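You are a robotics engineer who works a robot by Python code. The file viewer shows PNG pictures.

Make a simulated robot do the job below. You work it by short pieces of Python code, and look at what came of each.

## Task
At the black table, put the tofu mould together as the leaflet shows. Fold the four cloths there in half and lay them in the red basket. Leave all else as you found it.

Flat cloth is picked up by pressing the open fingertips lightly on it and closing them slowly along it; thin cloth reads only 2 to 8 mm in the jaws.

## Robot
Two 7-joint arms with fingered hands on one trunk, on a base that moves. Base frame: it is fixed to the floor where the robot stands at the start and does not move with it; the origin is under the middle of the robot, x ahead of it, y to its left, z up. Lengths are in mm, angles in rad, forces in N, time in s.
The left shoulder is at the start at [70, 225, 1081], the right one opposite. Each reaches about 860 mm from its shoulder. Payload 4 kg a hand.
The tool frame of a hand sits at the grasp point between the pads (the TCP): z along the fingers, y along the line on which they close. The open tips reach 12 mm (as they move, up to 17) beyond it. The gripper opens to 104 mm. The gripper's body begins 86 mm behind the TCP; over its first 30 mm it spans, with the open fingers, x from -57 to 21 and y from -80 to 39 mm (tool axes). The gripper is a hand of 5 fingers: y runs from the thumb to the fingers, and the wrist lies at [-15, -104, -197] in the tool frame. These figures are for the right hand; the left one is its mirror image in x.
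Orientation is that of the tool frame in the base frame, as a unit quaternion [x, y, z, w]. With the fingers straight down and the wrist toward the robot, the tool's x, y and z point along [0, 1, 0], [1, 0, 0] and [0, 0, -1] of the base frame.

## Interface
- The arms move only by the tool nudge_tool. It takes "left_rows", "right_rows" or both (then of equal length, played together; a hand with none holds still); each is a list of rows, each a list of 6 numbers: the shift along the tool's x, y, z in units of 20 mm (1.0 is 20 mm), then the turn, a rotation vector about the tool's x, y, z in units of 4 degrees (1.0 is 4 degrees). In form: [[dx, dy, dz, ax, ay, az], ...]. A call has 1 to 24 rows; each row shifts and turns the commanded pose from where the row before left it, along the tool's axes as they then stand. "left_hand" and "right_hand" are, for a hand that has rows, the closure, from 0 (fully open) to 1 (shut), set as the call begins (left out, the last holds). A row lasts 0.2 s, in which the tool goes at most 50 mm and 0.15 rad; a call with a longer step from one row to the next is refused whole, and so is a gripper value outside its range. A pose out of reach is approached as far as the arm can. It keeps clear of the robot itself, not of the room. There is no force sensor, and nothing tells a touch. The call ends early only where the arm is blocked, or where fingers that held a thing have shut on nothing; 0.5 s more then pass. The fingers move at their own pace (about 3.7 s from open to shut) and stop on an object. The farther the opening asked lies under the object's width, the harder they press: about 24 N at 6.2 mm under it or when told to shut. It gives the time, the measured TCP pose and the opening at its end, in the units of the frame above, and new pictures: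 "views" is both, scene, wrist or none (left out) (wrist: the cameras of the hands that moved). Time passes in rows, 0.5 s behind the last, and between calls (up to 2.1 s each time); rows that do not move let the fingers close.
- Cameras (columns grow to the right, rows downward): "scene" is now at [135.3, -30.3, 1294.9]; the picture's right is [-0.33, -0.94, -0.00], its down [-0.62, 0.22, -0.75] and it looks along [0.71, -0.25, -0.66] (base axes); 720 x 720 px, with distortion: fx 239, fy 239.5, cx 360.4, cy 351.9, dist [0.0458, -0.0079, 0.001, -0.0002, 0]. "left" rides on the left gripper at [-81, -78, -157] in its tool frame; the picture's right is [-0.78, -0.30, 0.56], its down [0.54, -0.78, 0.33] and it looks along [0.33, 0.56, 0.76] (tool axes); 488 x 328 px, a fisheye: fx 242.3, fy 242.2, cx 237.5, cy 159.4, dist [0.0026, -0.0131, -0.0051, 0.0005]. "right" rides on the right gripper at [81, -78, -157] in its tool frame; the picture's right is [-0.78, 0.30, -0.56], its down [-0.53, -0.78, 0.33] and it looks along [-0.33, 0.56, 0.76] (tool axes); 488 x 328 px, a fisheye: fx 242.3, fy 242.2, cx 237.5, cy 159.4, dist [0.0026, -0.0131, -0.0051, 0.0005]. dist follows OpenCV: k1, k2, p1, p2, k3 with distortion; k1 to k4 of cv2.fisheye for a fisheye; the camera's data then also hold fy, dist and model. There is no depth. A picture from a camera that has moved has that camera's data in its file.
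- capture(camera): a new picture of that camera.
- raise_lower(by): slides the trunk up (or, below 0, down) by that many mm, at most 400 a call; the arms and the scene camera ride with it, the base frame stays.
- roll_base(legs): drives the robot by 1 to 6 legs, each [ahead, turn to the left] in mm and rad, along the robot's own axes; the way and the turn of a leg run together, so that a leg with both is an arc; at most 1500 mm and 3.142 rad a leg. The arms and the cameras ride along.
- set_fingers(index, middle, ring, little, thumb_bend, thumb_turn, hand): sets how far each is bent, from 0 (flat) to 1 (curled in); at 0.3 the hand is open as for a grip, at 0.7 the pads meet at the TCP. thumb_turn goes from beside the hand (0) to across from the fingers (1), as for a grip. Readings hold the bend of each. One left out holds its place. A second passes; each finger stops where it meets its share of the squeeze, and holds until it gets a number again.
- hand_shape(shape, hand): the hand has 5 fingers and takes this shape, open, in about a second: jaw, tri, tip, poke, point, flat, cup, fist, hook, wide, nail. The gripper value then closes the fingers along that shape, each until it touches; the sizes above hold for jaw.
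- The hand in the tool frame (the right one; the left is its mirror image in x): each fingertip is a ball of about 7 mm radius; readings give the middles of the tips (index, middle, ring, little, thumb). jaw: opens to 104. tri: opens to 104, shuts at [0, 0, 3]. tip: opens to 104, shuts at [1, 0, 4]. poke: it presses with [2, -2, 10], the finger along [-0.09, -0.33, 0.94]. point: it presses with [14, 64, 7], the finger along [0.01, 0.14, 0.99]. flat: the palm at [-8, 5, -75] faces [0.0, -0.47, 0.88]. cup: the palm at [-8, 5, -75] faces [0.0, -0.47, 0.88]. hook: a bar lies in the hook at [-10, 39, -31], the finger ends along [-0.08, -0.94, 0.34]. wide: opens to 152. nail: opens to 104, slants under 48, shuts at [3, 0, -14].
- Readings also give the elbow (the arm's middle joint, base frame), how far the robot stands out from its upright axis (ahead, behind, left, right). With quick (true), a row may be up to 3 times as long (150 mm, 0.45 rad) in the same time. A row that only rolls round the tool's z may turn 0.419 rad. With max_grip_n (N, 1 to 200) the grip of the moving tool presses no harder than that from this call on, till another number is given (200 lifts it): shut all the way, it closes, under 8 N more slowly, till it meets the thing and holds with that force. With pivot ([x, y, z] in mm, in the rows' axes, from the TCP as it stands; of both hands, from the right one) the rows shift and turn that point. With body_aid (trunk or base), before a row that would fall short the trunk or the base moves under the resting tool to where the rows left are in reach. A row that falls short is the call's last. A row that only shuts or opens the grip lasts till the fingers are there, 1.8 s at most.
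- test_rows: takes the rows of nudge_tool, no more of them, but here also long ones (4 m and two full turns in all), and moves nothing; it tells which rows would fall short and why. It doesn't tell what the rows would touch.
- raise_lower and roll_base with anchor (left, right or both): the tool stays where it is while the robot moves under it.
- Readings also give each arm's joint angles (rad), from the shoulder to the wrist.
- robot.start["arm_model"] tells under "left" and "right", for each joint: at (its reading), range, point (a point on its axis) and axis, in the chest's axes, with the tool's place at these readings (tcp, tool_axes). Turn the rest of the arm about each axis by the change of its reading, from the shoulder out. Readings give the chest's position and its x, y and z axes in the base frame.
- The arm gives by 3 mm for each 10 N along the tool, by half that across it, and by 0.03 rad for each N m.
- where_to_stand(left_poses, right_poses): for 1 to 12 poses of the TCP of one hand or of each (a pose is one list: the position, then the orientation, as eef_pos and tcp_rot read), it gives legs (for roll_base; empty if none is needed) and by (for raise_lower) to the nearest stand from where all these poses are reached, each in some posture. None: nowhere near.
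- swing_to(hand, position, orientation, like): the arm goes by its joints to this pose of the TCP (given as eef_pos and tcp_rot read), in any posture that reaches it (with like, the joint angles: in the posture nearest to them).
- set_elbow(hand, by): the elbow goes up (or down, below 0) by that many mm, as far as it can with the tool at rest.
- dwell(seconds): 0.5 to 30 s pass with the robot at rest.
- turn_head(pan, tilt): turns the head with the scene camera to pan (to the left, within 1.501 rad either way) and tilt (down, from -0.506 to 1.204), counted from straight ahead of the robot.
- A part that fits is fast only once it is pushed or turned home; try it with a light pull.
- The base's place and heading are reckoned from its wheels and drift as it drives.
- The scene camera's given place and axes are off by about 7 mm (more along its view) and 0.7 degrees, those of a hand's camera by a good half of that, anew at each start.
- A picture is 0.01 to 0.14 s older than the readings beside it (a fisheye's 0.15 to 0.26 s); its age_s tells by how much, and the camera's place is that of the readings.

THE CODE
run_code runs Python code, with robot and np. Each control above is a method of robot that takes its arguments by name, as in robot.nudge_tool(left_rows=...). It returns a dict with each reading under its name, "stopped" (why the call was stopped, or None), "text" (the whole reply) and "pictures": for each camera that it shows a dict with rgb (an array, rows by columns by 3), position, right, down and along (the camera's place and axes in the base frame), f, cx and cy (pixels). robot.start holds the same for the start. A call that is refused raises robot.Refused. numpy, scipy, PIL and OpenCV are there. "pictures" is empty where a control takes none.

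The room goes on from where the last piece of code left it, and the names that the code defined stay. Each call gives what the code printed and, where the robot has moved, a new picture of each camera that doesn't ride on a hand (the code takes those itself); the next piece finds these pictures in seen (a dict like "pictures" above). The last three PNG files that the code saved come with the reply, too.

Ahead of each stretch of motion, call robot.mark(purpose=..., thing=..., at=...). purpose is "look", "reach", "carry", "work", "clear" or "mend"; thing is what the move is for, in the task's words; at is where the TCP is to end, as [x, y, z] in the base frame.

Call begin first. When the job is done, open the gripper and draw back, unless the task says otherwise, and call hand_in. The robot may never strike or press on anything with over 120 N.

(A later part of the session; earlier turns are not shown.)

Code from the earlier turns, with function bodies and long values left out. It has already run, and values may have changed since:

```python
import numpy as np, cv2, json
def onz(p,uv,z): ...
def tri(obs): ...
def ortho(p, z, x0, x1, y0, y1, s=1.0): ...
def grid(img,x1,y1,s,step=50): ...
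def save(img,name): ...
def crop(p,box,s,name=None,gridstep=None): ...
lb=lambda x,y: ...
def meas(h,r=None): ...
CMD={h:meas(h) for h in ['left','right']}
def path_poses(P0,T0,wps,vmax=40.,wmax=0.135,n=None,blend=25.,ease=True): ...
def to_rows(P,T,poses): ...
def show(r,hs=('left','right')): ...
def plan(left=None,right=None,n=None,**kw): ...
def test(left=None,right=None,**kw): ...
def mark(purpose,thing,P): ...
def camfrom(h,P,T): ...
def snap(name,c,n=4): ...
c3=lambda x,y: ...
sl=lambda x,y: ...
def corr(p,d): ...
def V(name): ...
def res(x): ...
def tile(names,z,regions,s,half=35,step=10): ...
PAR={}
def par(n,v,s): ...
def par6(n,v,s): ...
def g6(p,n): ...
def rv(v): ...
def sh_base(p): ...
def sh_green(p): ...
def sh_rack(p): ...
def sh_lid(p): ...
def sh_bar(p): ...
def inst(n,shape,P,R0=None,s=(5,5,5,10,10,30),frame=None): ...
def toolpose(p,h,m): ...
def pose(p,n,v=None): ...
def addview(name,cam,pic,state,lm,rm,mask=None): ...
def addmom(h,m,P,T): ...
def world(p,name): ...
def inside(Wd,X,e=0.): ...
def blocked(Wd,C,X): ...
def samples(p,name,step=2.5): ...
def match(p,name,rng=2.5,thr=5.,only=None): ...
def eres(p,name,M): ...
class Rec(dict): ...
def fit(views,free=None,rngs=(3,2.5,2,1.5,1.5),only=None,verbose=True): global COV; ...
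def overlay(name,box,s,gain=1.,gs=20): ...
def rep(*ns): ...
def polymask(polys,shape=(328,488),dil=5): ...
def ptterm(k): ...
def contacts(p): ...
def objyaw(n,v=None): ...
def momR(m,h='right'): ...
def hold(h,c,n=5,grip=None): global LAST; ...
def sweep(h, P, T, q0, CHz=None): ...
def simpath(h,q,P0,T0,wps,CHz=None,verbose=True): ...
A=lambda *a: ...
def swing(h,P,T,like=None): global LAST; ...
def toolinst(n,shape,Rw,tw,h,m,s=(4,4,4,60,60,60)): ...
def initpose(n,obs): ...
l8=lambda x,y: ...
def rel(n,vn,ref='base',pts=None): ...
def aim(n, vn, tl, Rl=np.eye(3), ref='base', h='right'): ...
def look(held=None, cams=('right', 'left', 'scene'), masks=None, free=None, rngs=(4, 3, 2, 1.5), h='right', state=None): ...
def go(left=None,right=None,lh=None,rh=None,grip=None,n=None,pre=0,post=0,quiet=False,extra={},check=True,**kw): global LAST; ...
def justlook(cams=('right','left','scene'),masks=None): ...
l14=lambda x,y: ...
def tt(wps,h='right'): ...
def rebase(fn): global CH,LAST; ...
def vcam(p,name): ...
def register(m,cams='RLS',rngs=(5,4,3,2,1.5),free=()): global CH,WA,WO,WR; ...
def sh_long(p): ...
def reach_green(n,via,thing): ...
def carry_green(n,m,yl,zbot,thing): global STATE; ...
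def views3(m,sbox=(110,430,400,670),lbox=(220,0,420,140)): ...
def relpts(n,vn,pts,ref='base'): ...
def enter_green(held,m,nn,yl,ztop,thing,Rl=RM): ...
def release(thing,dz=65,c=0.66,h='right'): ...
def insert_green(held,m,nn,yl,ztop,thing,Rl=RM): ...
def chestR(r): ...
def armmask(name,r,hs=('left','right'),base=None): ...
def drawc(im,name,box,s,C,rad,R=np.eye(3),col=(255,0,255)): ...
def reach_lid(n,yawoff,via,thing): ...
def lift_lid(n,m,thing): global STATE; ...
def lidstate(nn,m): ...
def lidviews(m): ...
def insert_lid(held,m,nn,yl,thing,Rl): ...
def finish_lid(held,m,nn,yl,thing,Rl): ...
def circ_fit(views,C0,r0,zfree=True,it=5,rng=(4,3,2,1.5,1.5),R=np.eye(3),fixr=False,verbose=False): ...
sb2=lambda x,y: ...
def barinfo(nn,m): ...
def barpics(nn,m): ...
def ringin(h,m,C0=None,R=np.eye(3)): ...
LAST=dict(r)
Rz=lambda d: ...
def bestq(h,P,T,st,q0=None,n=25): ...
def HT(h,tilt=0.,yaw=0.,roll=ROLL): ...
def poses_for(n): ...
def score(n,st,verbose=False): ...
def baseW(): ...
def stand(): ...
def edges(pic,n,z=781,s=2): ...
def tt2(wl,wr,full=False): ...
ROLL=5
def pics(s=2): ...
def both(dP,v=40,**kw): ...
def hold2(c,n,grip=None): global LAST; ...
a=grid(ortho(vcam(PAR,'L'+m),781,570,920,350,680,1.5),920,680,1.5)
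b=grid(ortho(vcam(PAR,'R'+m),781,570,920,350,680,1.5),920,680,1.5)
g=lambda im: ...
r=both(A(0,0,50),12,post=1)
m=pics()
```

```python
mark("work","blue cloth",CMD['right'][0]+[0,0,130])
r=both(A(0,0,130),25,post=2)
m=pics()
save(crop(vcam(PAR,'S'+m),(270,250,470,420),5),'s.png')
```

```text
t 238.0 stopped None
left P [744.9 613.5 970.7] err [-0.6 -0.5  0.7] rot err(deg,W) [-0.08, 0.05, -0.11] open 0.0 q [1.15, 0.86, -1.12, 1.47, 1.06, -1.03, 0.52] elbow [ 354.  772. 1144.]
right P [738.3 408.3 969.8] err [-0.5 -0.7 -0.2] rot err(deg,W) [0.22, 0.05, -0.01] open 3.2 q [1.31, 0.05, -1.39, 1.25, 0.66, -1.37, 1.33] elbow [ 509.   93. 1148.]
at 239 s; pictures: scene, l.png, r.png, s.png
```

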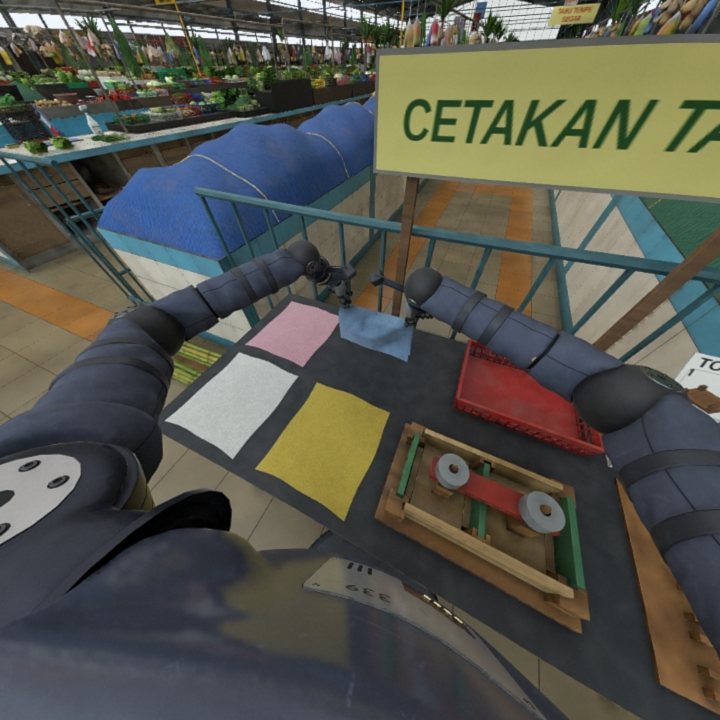

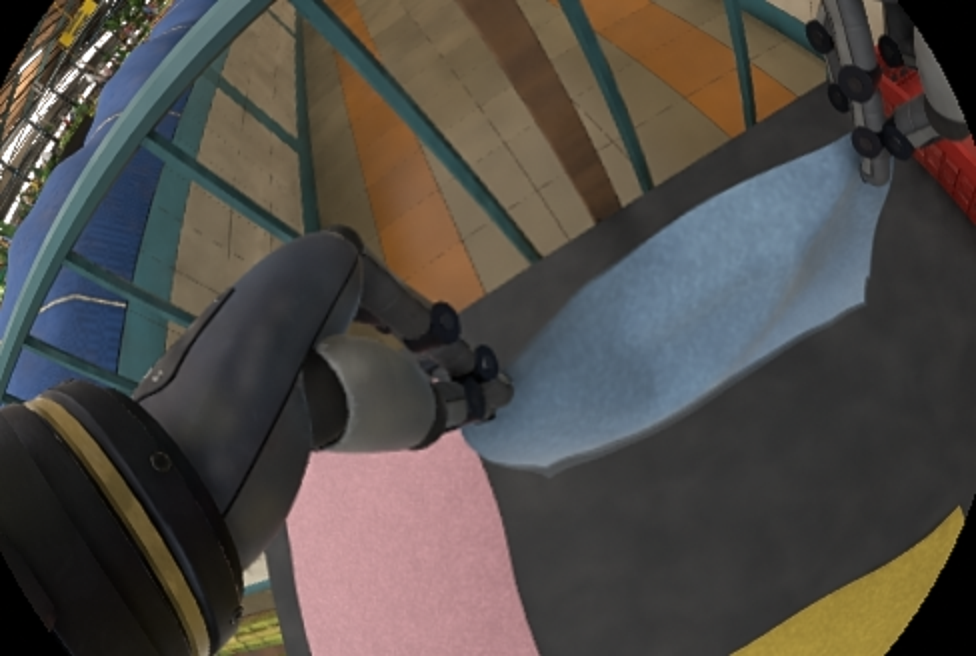

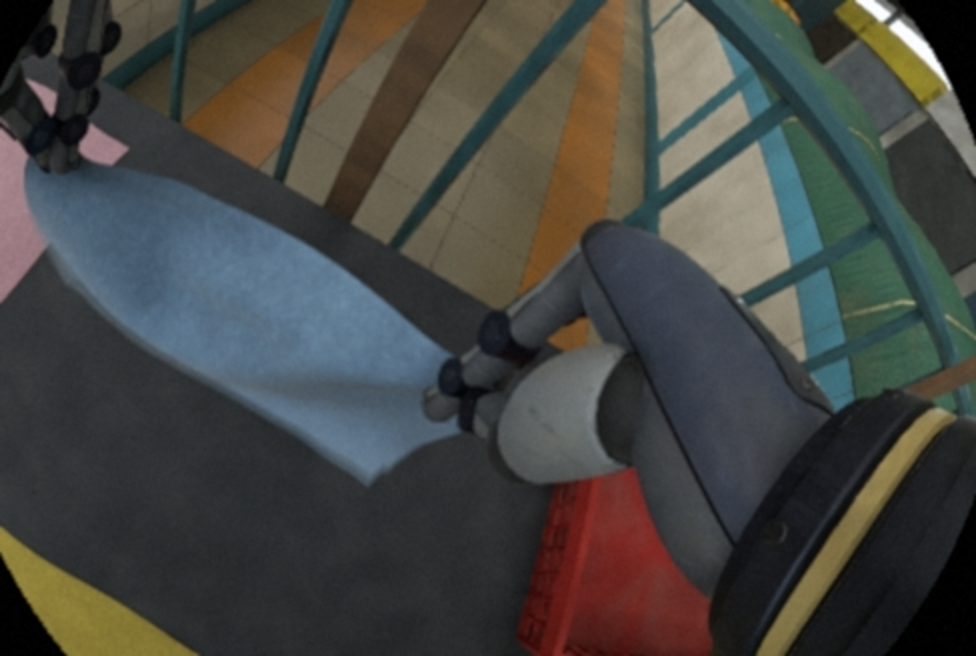

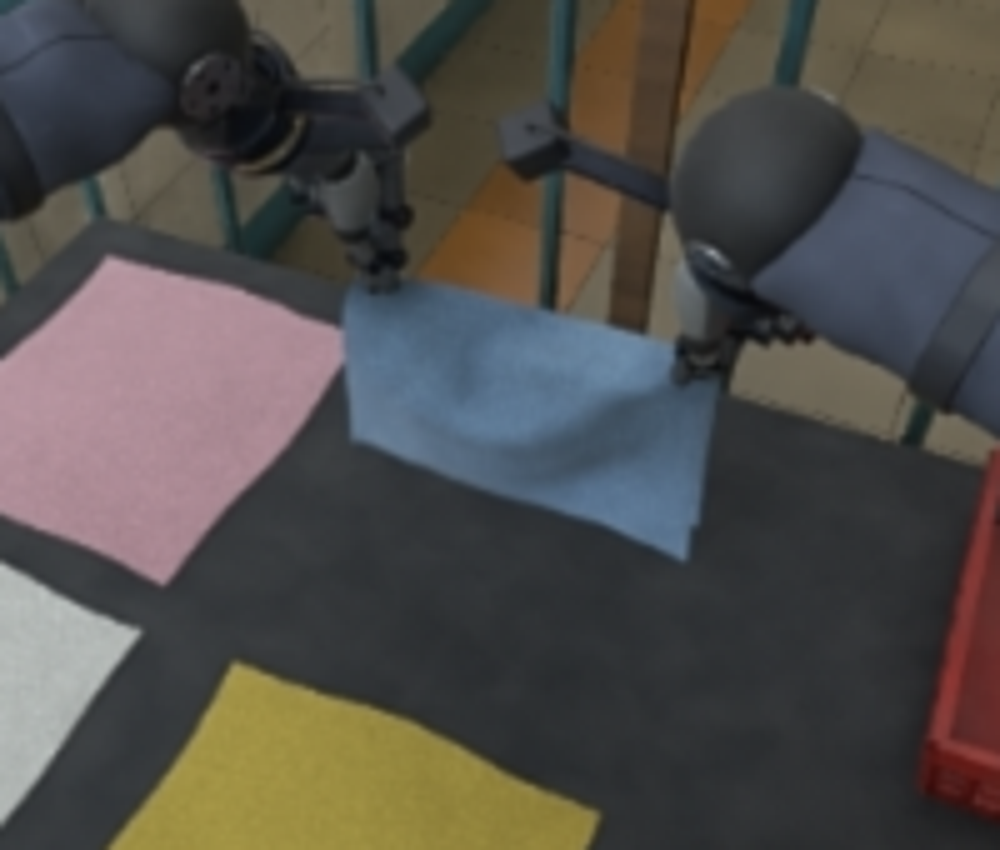

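```python
S_,L_,R_=[vcam(PAR,v+m) for v in 'SLR']
print(tri([(S_,A(407.1,361.5)),(R_,A(184.7,243)),(L_,A(431.5,151))]))
print(tri([(S_,A(409.5,353.9)),(R_,A(194,235)),(L_,A(433.7,140))]))
print(tri([(S_,A(339.9,337.1)),(L_,A(274,238)),(R_,A(34,141))]))
save(g(np.hstack([crop(L_,(225,195,315,255),5.5),crop(L_,(375,115,465,175),5.5)])),'l.png')
save(g(np.hstack([crop(R_,(0,105,90,165),5.5),crop(R_,(140,195,230,255),5.5)])),'r.png')
# basket
im=ortho(vcam(PAR,'S65'),786,620,920,-130,270,2); save(grid(im,920,270,2),'s.png')
```

```text
(array([725.4, 392.3, 821.8]), [array([-0.6,  0.4]), array([ 0.1, -1.5]), array([ 1.3, -0.9])])
(array([731.7, 392.2, 850.8]), [array([-1.2,  0.8]), array([-0.2, -0.2]), array([ 0.6, -3.6])])
(array([742.8, 642.2, 817.1]), [array([-0.2,  0.1]), array([ 0.5, -1.3]), array([-0.8,  0. ])])
at 239 s; pictures: l.png, r.png, s.png
```

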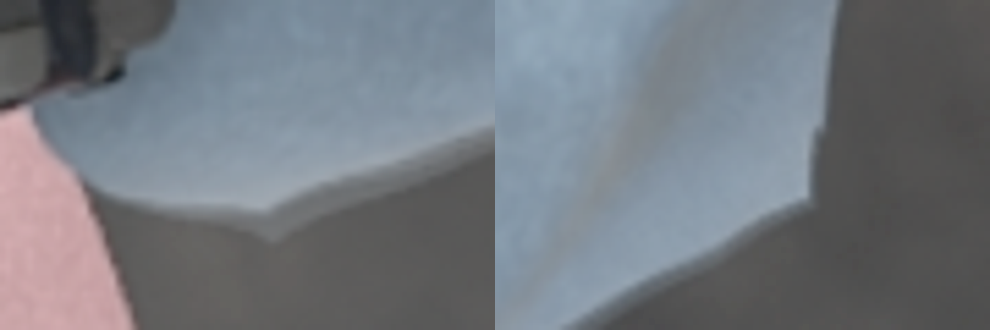

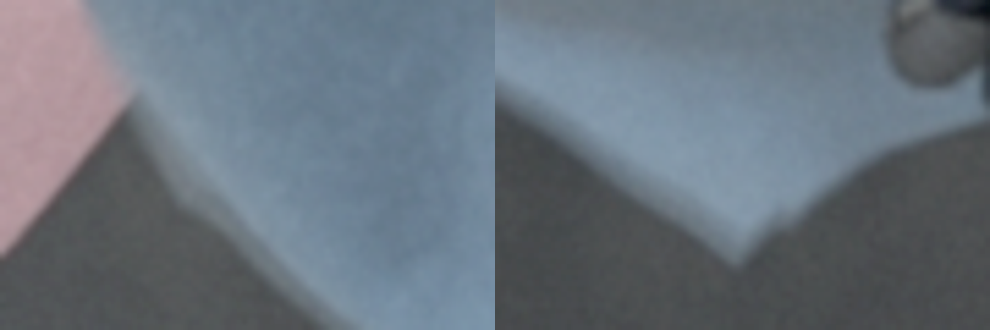

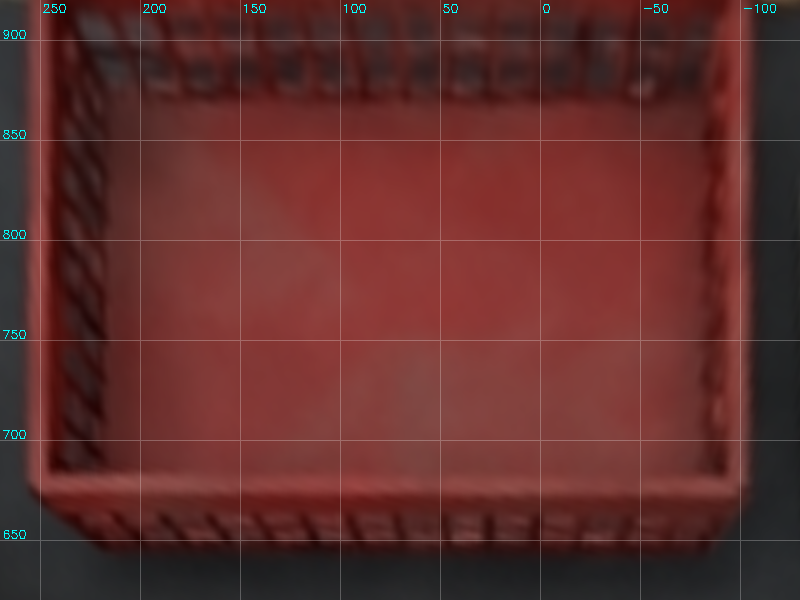

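```python
def pair(pts,half=102.55):
    # pts: (x,y,z,tilt,yaw[,vmax]) of the middle between the hands
    wl=[];wr=[]
    for p in pts:
        d=Rz(p[4])@A(0,half,0); C=A(*p[:3]); v=tuple(p[5:6])
        wl.append((C+d,HT('left',p[3],p[4],ROLL))+v); wr.append((C-d,HT('right',p[3],p[4],ROLL))+v)
    return wl,wr
def go2(pts,half=102.55,**kw):
    wl,wr=pair(pts,half); return go(left=wl,right=wr,**kw)
YB=62
pts=[(760,400,1012,-12,-1),(800,200,1015,-25,0),(835,YB,1005,-33,0),(848,YB,945,-35,0,20),(826,YB,917,-33,0,12)]
tt2(*pair(pts),True)
tt2(*pair(pts+[(845,YB,910,-35,0),(785,YB,855,-20,0),(723,YB,803,-3,0),(715,YB,900,-3,0)]),True)
for p in [(848,YB,945,-35),(845,YB,910,-35),(785,YB,855,-20),(723,YB,803,-3)]:
    q,e,mg,el,wr_=bestq('left',A(p[0],p[1]+102.5,p[2]),HT('left',p[3],0,ROLL),stand()); print(np.round(q,2).tolist(),e,mg)
```

```text
19 every row is in reach
left fingertips at the last pose, as now bent (base frame): [[1110.0, -454.0, 915.0], [1115.0, -435.0, 919.0], [1063.0, -426.0, 968.0], [1056.0, -415.0, 972.0], [1108.0, -444.0, 915.0]]
right fingertips at the last pose, as now bent (base frame): [[1159.0, -636.0, 914.0], [1181.0, -649.0, 923.0], [1137.0, -683.0, 968.0], [1137.0, -696.0, 969.0], [1168.0, -644.0, 920.0]]
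26 every row is in reach
left fingertips at the last pose, as now bent (base frame): [[1003.0, -485.0, 898.0], [1008.0, -466.0, 896.0], [985.0, -449.0, 963.0], [981.0, -437.0, 968.0], [1000.0, -476.0, 898.0]]
right fingertips at the last pose, as now bent (base frame): [[1051.0, -667.0, 899.0], [1075.0, -679.0, 899.0], [1059.0, -705.0, 963.0], [1061.0, -718.0, 966.0], [1062.0, -675.0, 902.0]]
[1.14, -0.28, -1.44, 0.68, -0.18, -0.83, 1.58] 2.554956775644743e-05 0.11659320975214094
[1.09, -0.33, -1.44, 0.57, -0.28, -0.76, 1.65] 2.3989312833090572e-05 0.07250322155810007
[1.04, -0.24, -1.45, 0.78, 0.04, -0.91, 1.45] 3.3318744264366806e-06 0.15739685847462326
[1.01, -0.23, -1.47, 0.83, 0.36, -1.0, 1.3] 1.0331227221708528e-05 0.17549278819009317
at 240 s; pictures: scene
```

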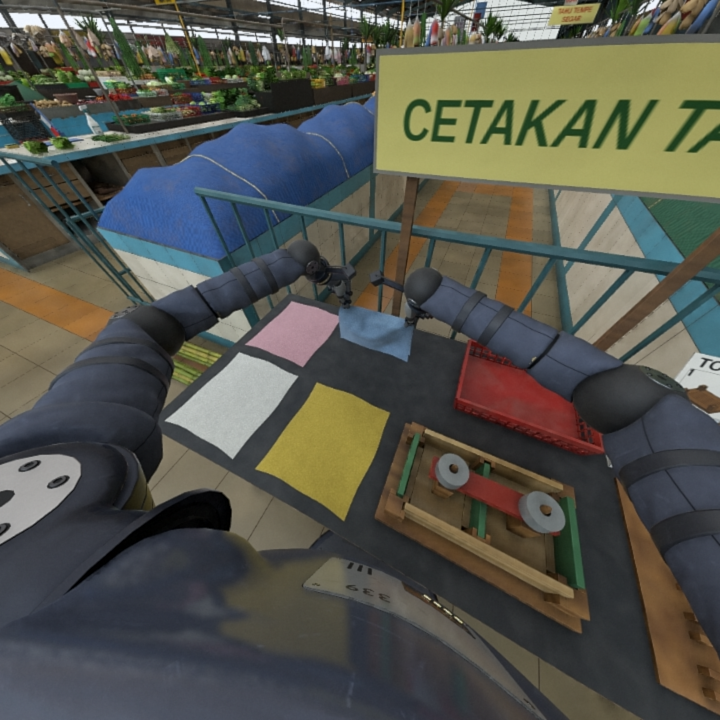

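```python
mark("carry","blue cloth",A(723,YB-102.5,803))
r=go2([(760,400,1012,-12,-1),(800,200,1015,-27,0),(830,YB,1008,-36,0,30),(846,YB,950,-40,0,18)],post=2)
m=pics()
save(crop(vcam(PAR,'S'+m),(420,290,640,480),4.5),'s.png')
```

```text
t 244.1 stopped None
left P [846.3 164.3 950.5] err [ 0.3 -0.3  0.5] rot err(deg,W) [-0.13, -0.12, 0.08] open 0.0 q [1.14, -0.27, -1.53, 0.72, -0.27, -0.86, 1.72] elbow [ 450.  432. 1102.]
right P [846.2 -42.2 950. ] err [ 0.2 -1.7 -0. ] rot err(deg,W) [-0.01, -0.15, 0.03] open 3.2 q [0.84, 0.99, -1.1, 1.41, -0.3, -0.35, 1.67] elbow [ 359. -185. 1107.]
at 245 s; pictures: scene, l.png, r.png, s.png
```

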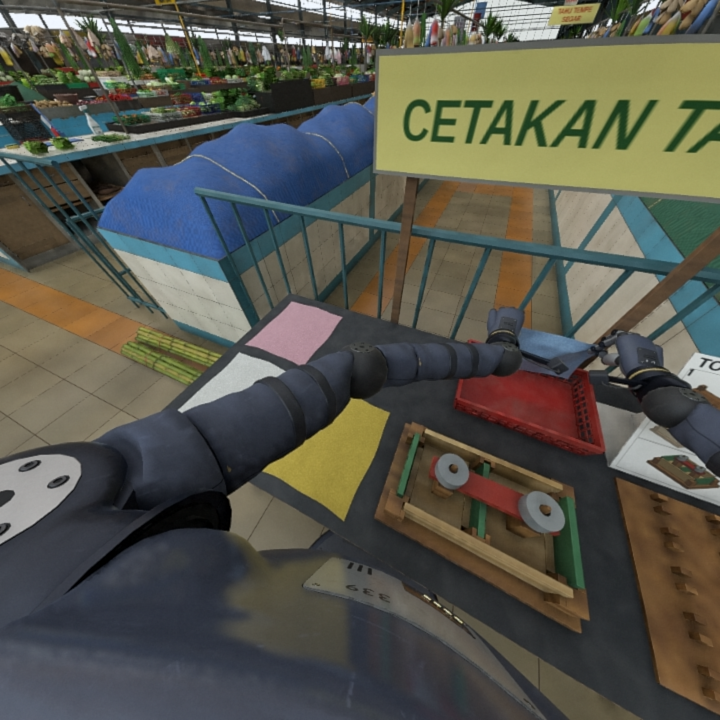

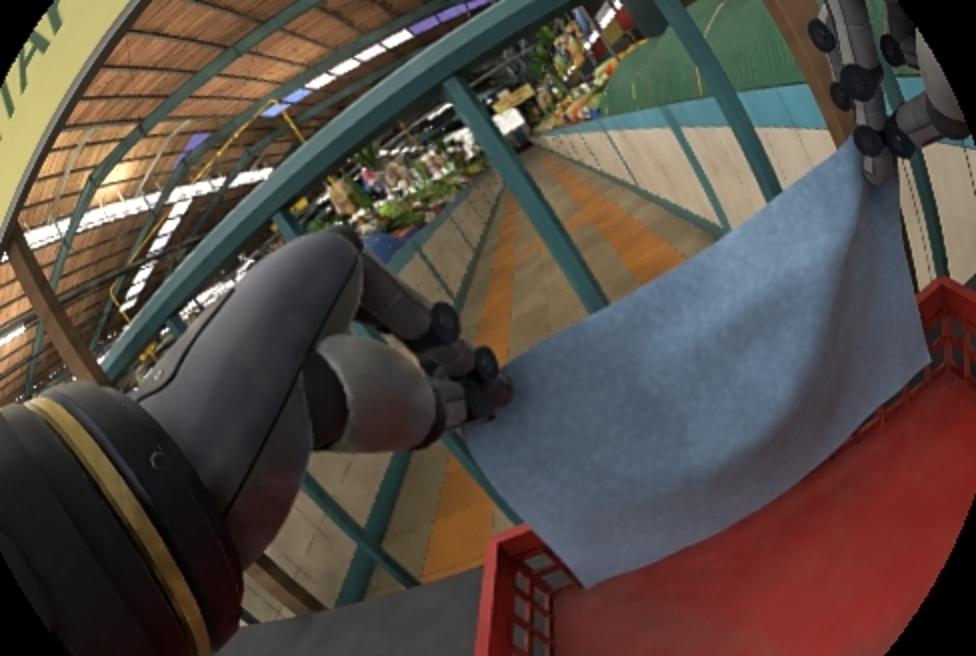

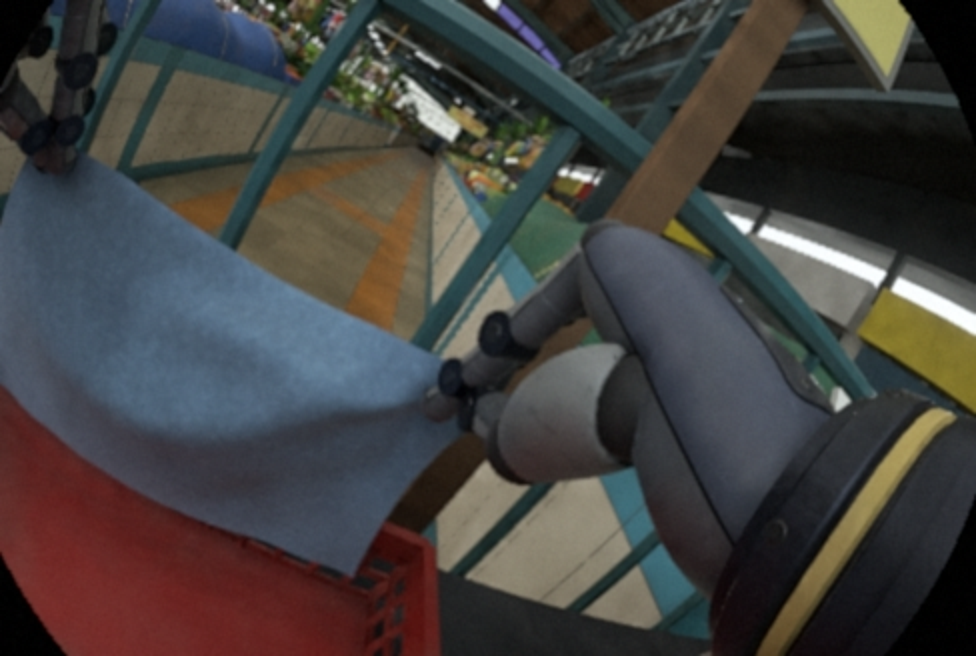

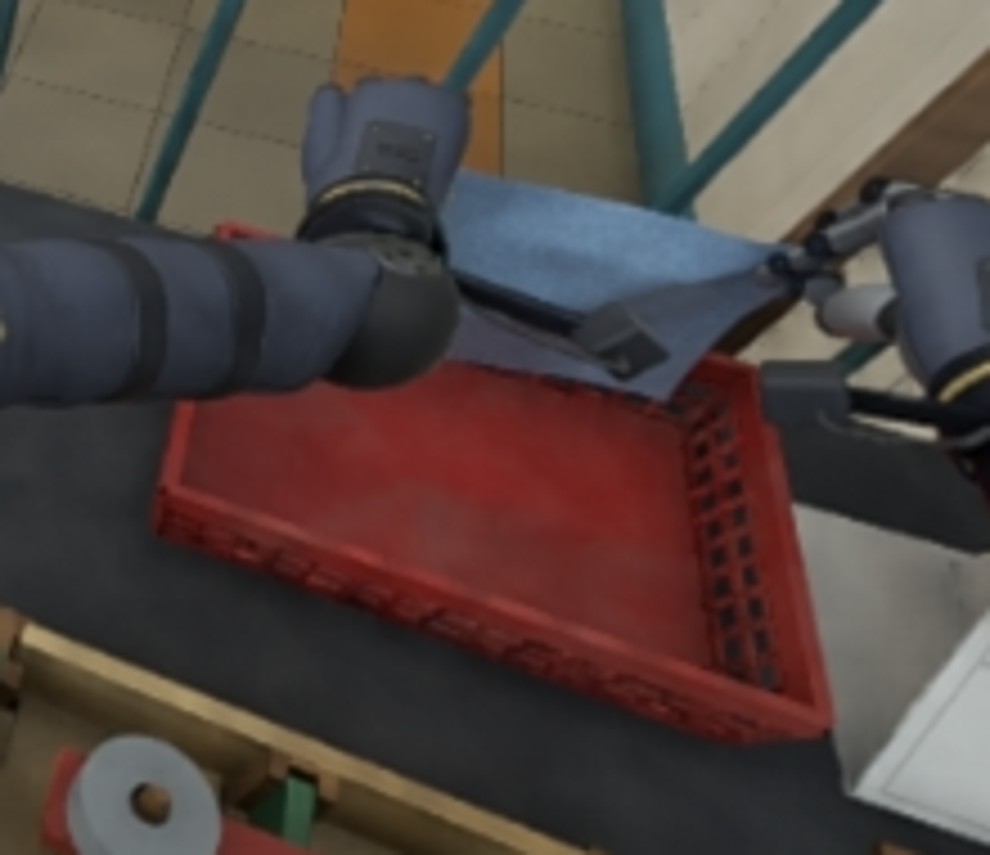

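```python
S_,L_,R_=[vcam(PAR,v+m) for v in 'SLR']
print(tri([(S_,A(567.7,378.4)),(R_,A(175.8,288.3)),(L_,A(464.8,180.8))]))
print([onz(L_,[A(292.8,294.3)],z) for z in (790,800,810)])
r=go2([(838,YB,934,-39,0,10),(820,YB,914,-37,0,10)],post=1)
m=pics()
save(crop(vcam(PAR,'S'+m),(420,290,640,480),4.5),'s.png')
```

```text
(array([870. , -64.6, 803.8]), [array([-0.5,  0.3]), array([ 0.2, -0.8]), array([ 0.5, -0.6])])
[array([[863.7, 191.4, 790. ]]), array([[855.7, 187.3, 800. ]]), array([[847.8, 183.2, 810. ]])]
t 246.5 stopped None
left P [820.8 164.3 914.8] err [ 0.8 -0.2  0.8] rot err(deg,W) [0.31, -0.23, 0.13] open 0.0 q [1.08, -0.24, -1.53, 0.8, -0.27, -0.91, 1.7] elbow [ 443.  440. 1083.]
right P [820.6 -41.6 914.1] err [ 0.6 -1.1  0.1] rot err(deg,W) [0.11, -0.14, 0.06] open 3.2 q [0.76, 1.0, -1.08, 1.45, -0.32, -0.37, 1.69] elbow [ 345. -189. 1097.]
at 247 s; pictures: scene, l.png, r.png, s.png
```

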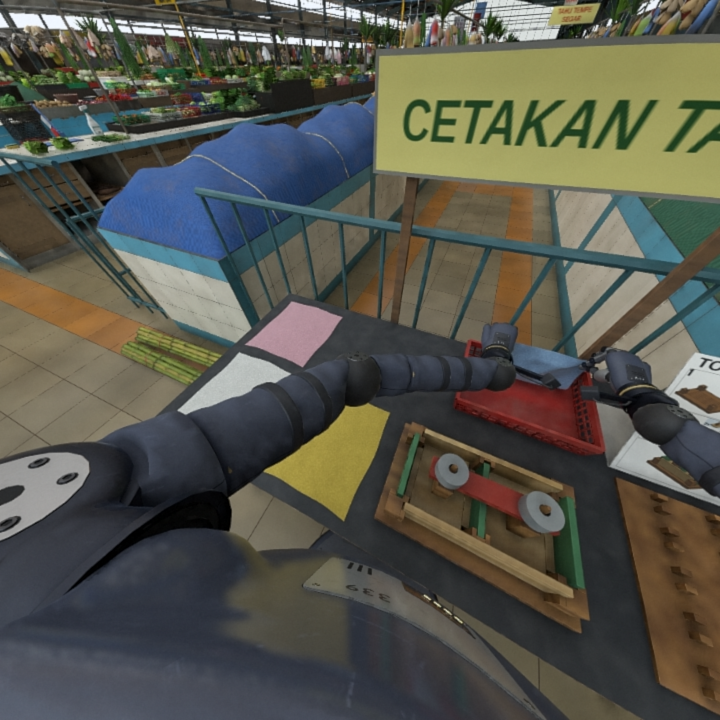

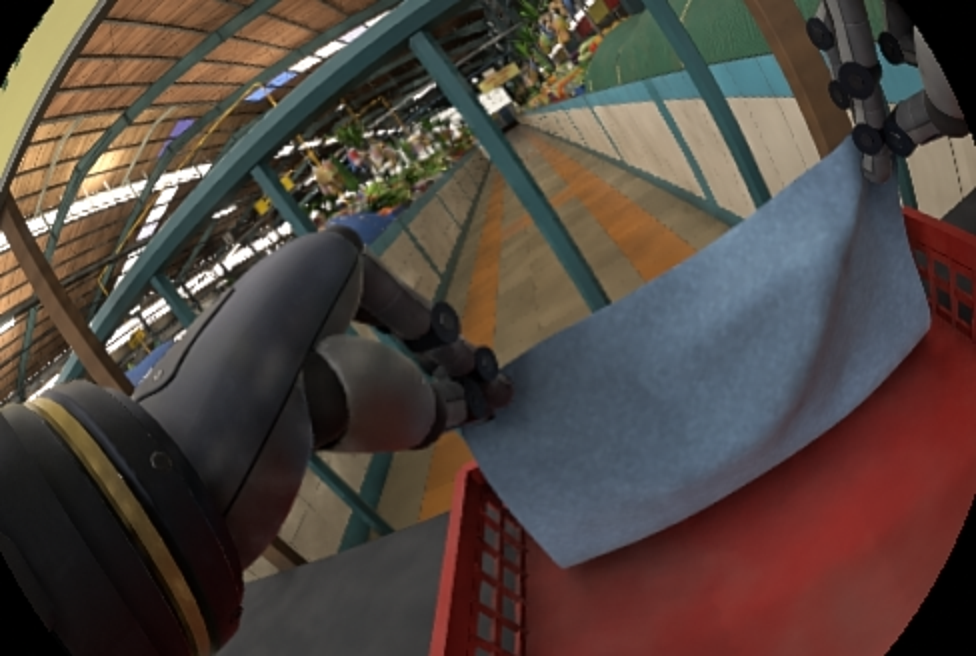

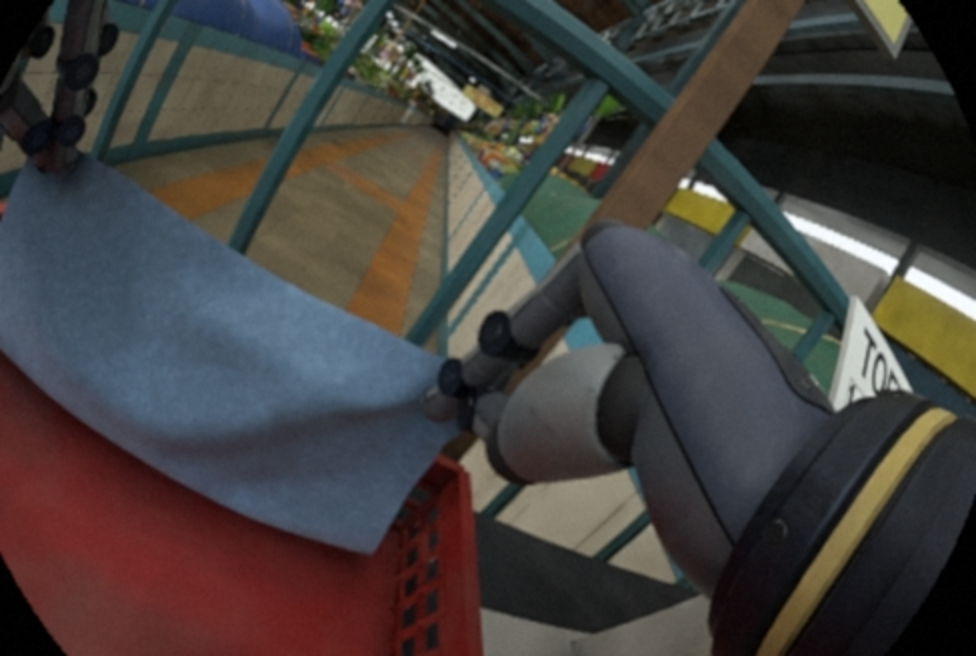

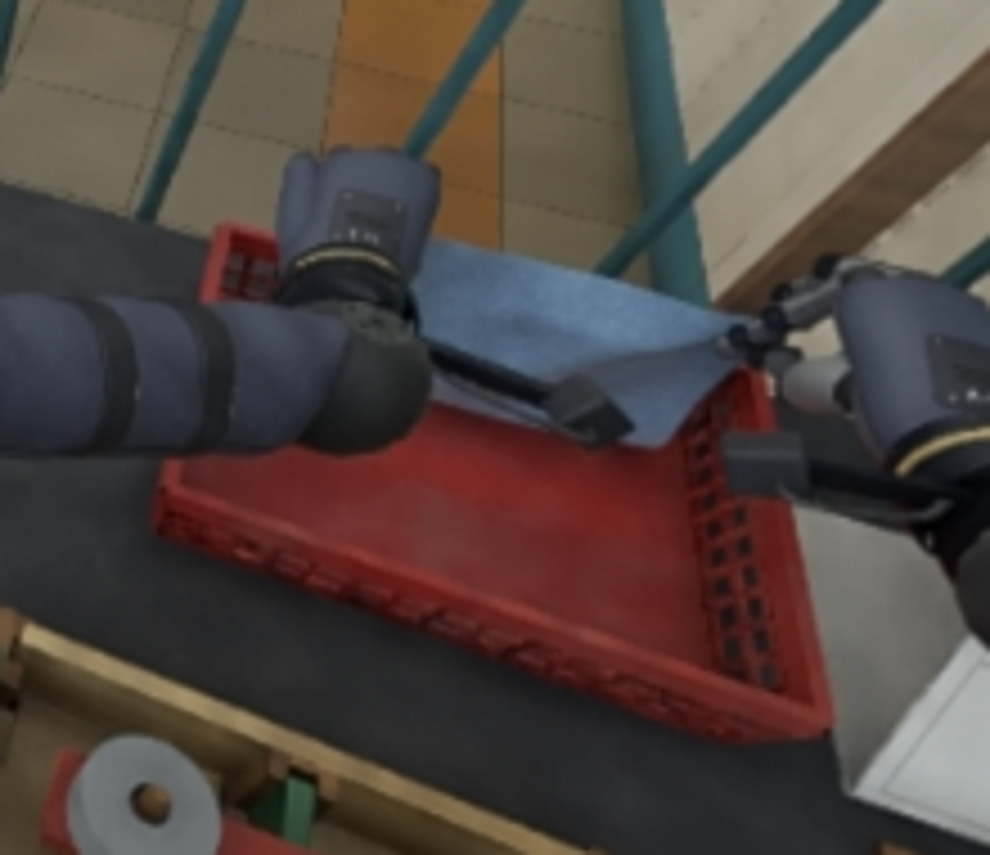

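```python
r=go2([(843,YB,912,-40,0,10),(838,YB,899,-39,0,10),(752,YB,812,-12,0,14)],post=1)
m=pics()
save(crop(vcam(PAR,'S'+m),(420,290,640,480),4.5),'s.png')
```

```text
t 250.1 stopped None
left P [753.1 163.5 812. ] err [ 1.1 -1.  -0. ] rot err(deg,W) [0.24, 0.12, 0.16] open 0.0 q [0.99, -0.26, -1.45, 0.76, 0.15, -0.92, 1.38] elbow [ 429.  435. 1060.]
right P [752.5 -41.4 812.3] err [ 0.5 -0.8  0.3] rot err(deg,W) [0.13, 0.03, -0.06] open 3.2 q [1.07, 1.03, -1.64, 1.43, 0.4, -0.4, 1.34] elbow [ 370. -191. 1140.]
at 250 s; pictures: scene, l.png, r.png, s.png
```

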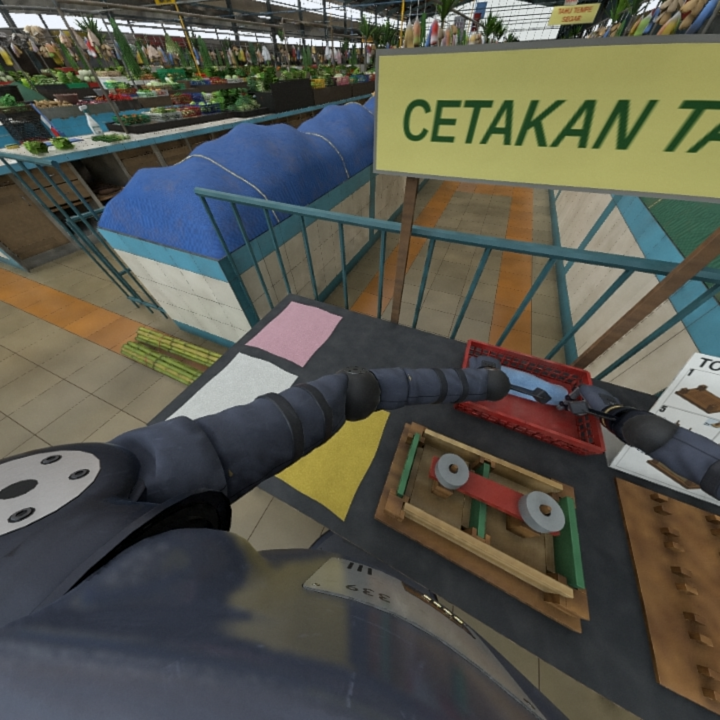

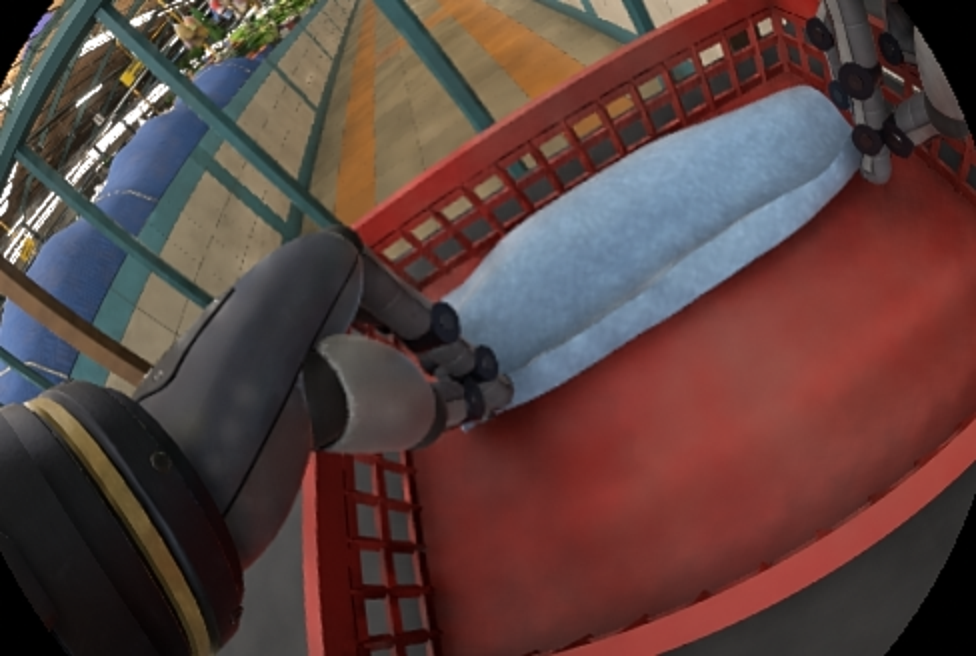

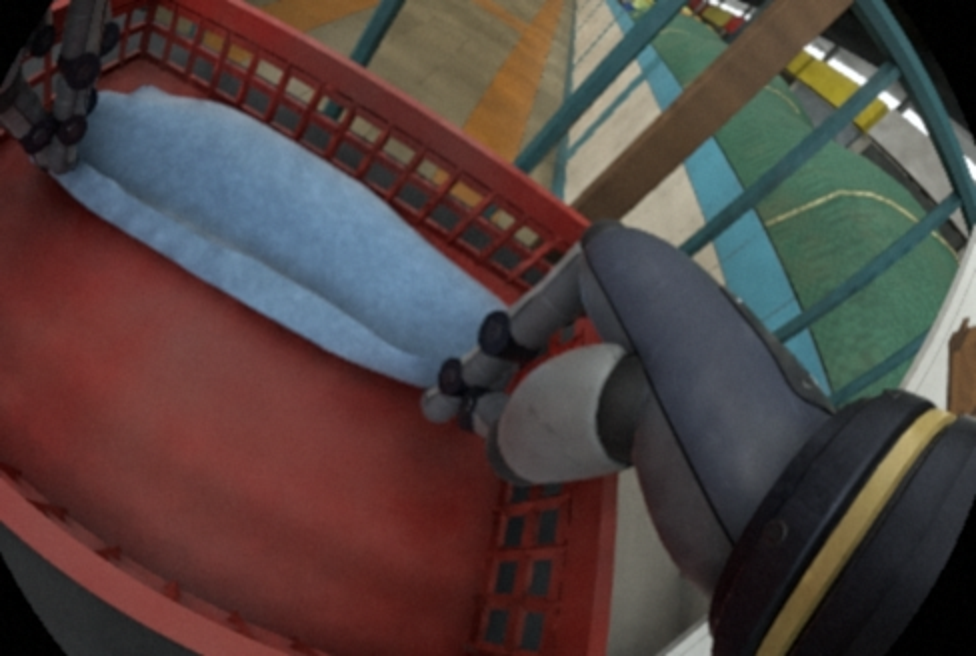

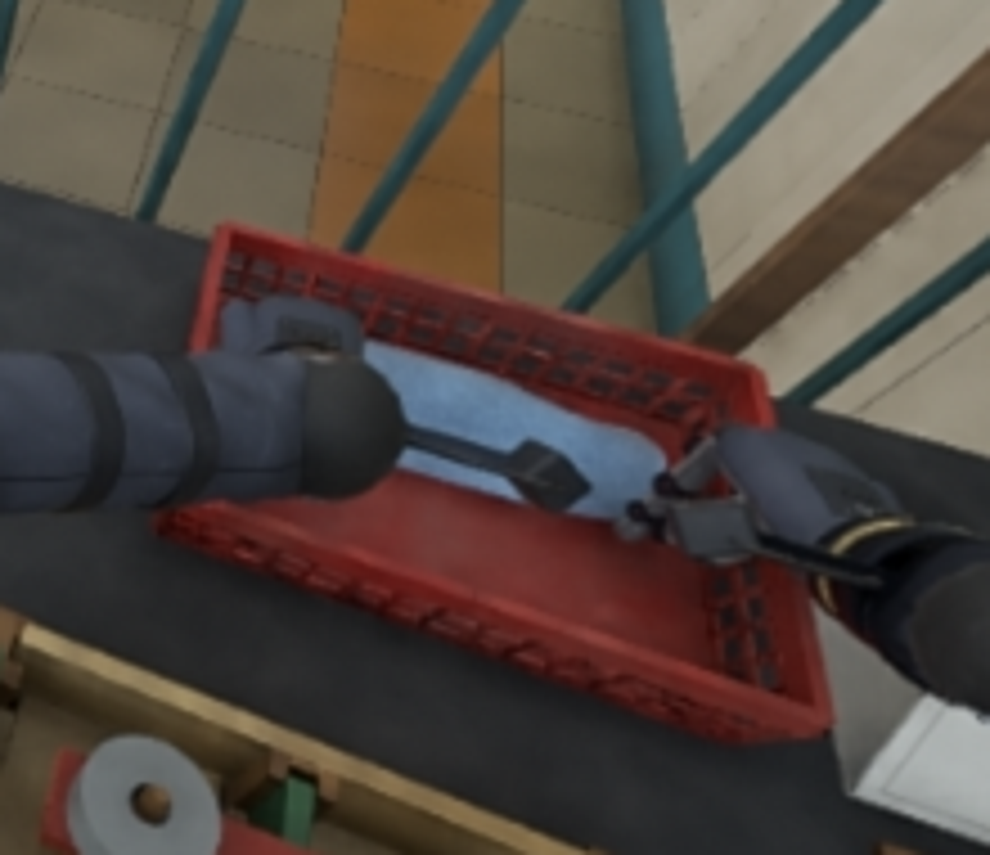

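```python
def bortho(m,z=792,name='s.png',s=1.7):
    a=grid(ortho(vcam(PAR,'L'+m),z,640,900,-100,240,s),900,240,s); b=grid(ortho(vcam(PAR,'R'+m),z,640,900,-100,240,s),900,240,s); save(np.hstack([a,b]),name)
bortho(m,792); bortho(m,812,'l.png')
save(np.hstack([crop(vcam(PAR,'R'+m),(10,20,130,120),5),crop(vcam(PAR,'L'+m),(340,15,460,115),5)]),'r.png')
```

```text
at 250 s; pictures: s.png, l.png, r.png
```

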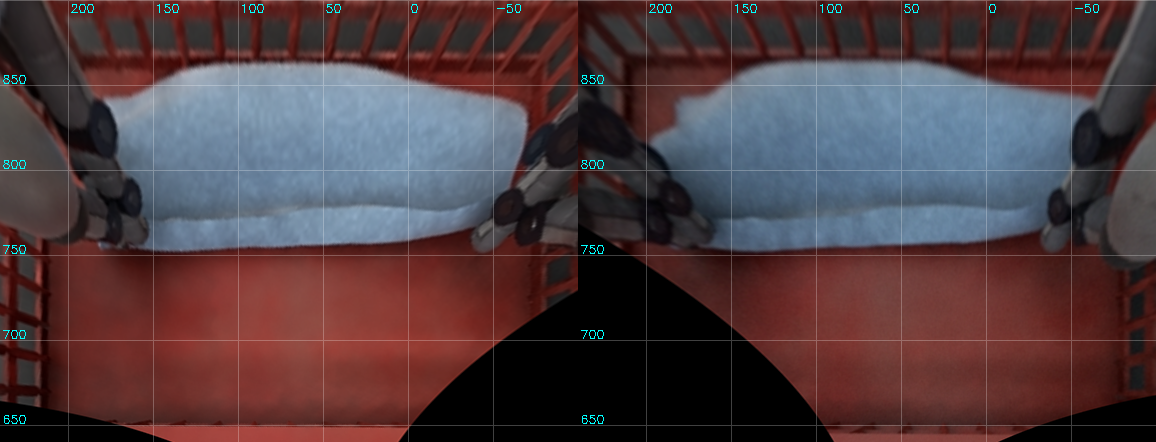

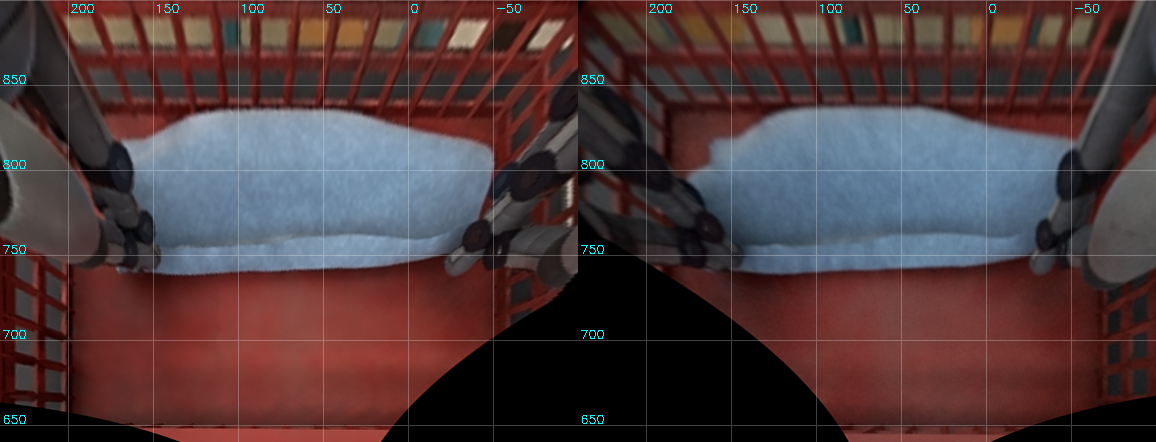

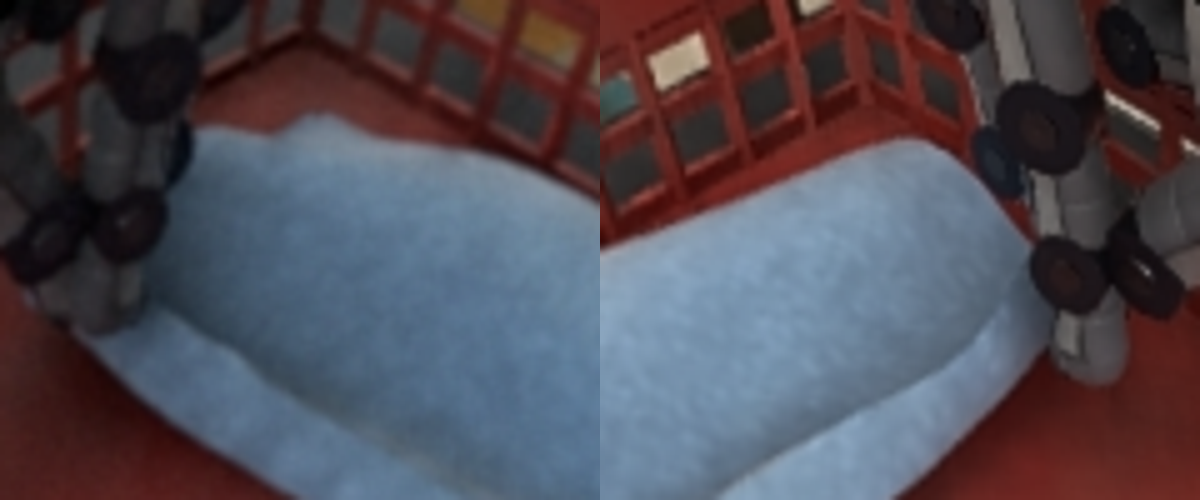

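```python
r=go2([(716,YB,808,-2,0,10)],post=1)
m=pics(); bortho(m,792)
```

```text
t 251.8 stopped None
left P [717.2 164.  808.5] err [ 1.2 -0.6  0.5] rot err(deg,W) [-0.02, 0.1, 0.12] open 0.0 q [1.03, -0.21, -1.49, 0.87, 0.41, -1.03, 1.31] elbow [ 438.  448. 1068.]
right P [716.  -41.6 808.7] err [ 0.  -1.   0.7] rot err(deg,W) [-0.02, 0.14, -0.05] open 4.6 q [1.23, 1.06, -1.82, 1.5, 0.77, -0.47, 1.1] elbow [ 373. -197. 1166.]
at 253 s; pictures: scene, l.png, r.png, s.png
```

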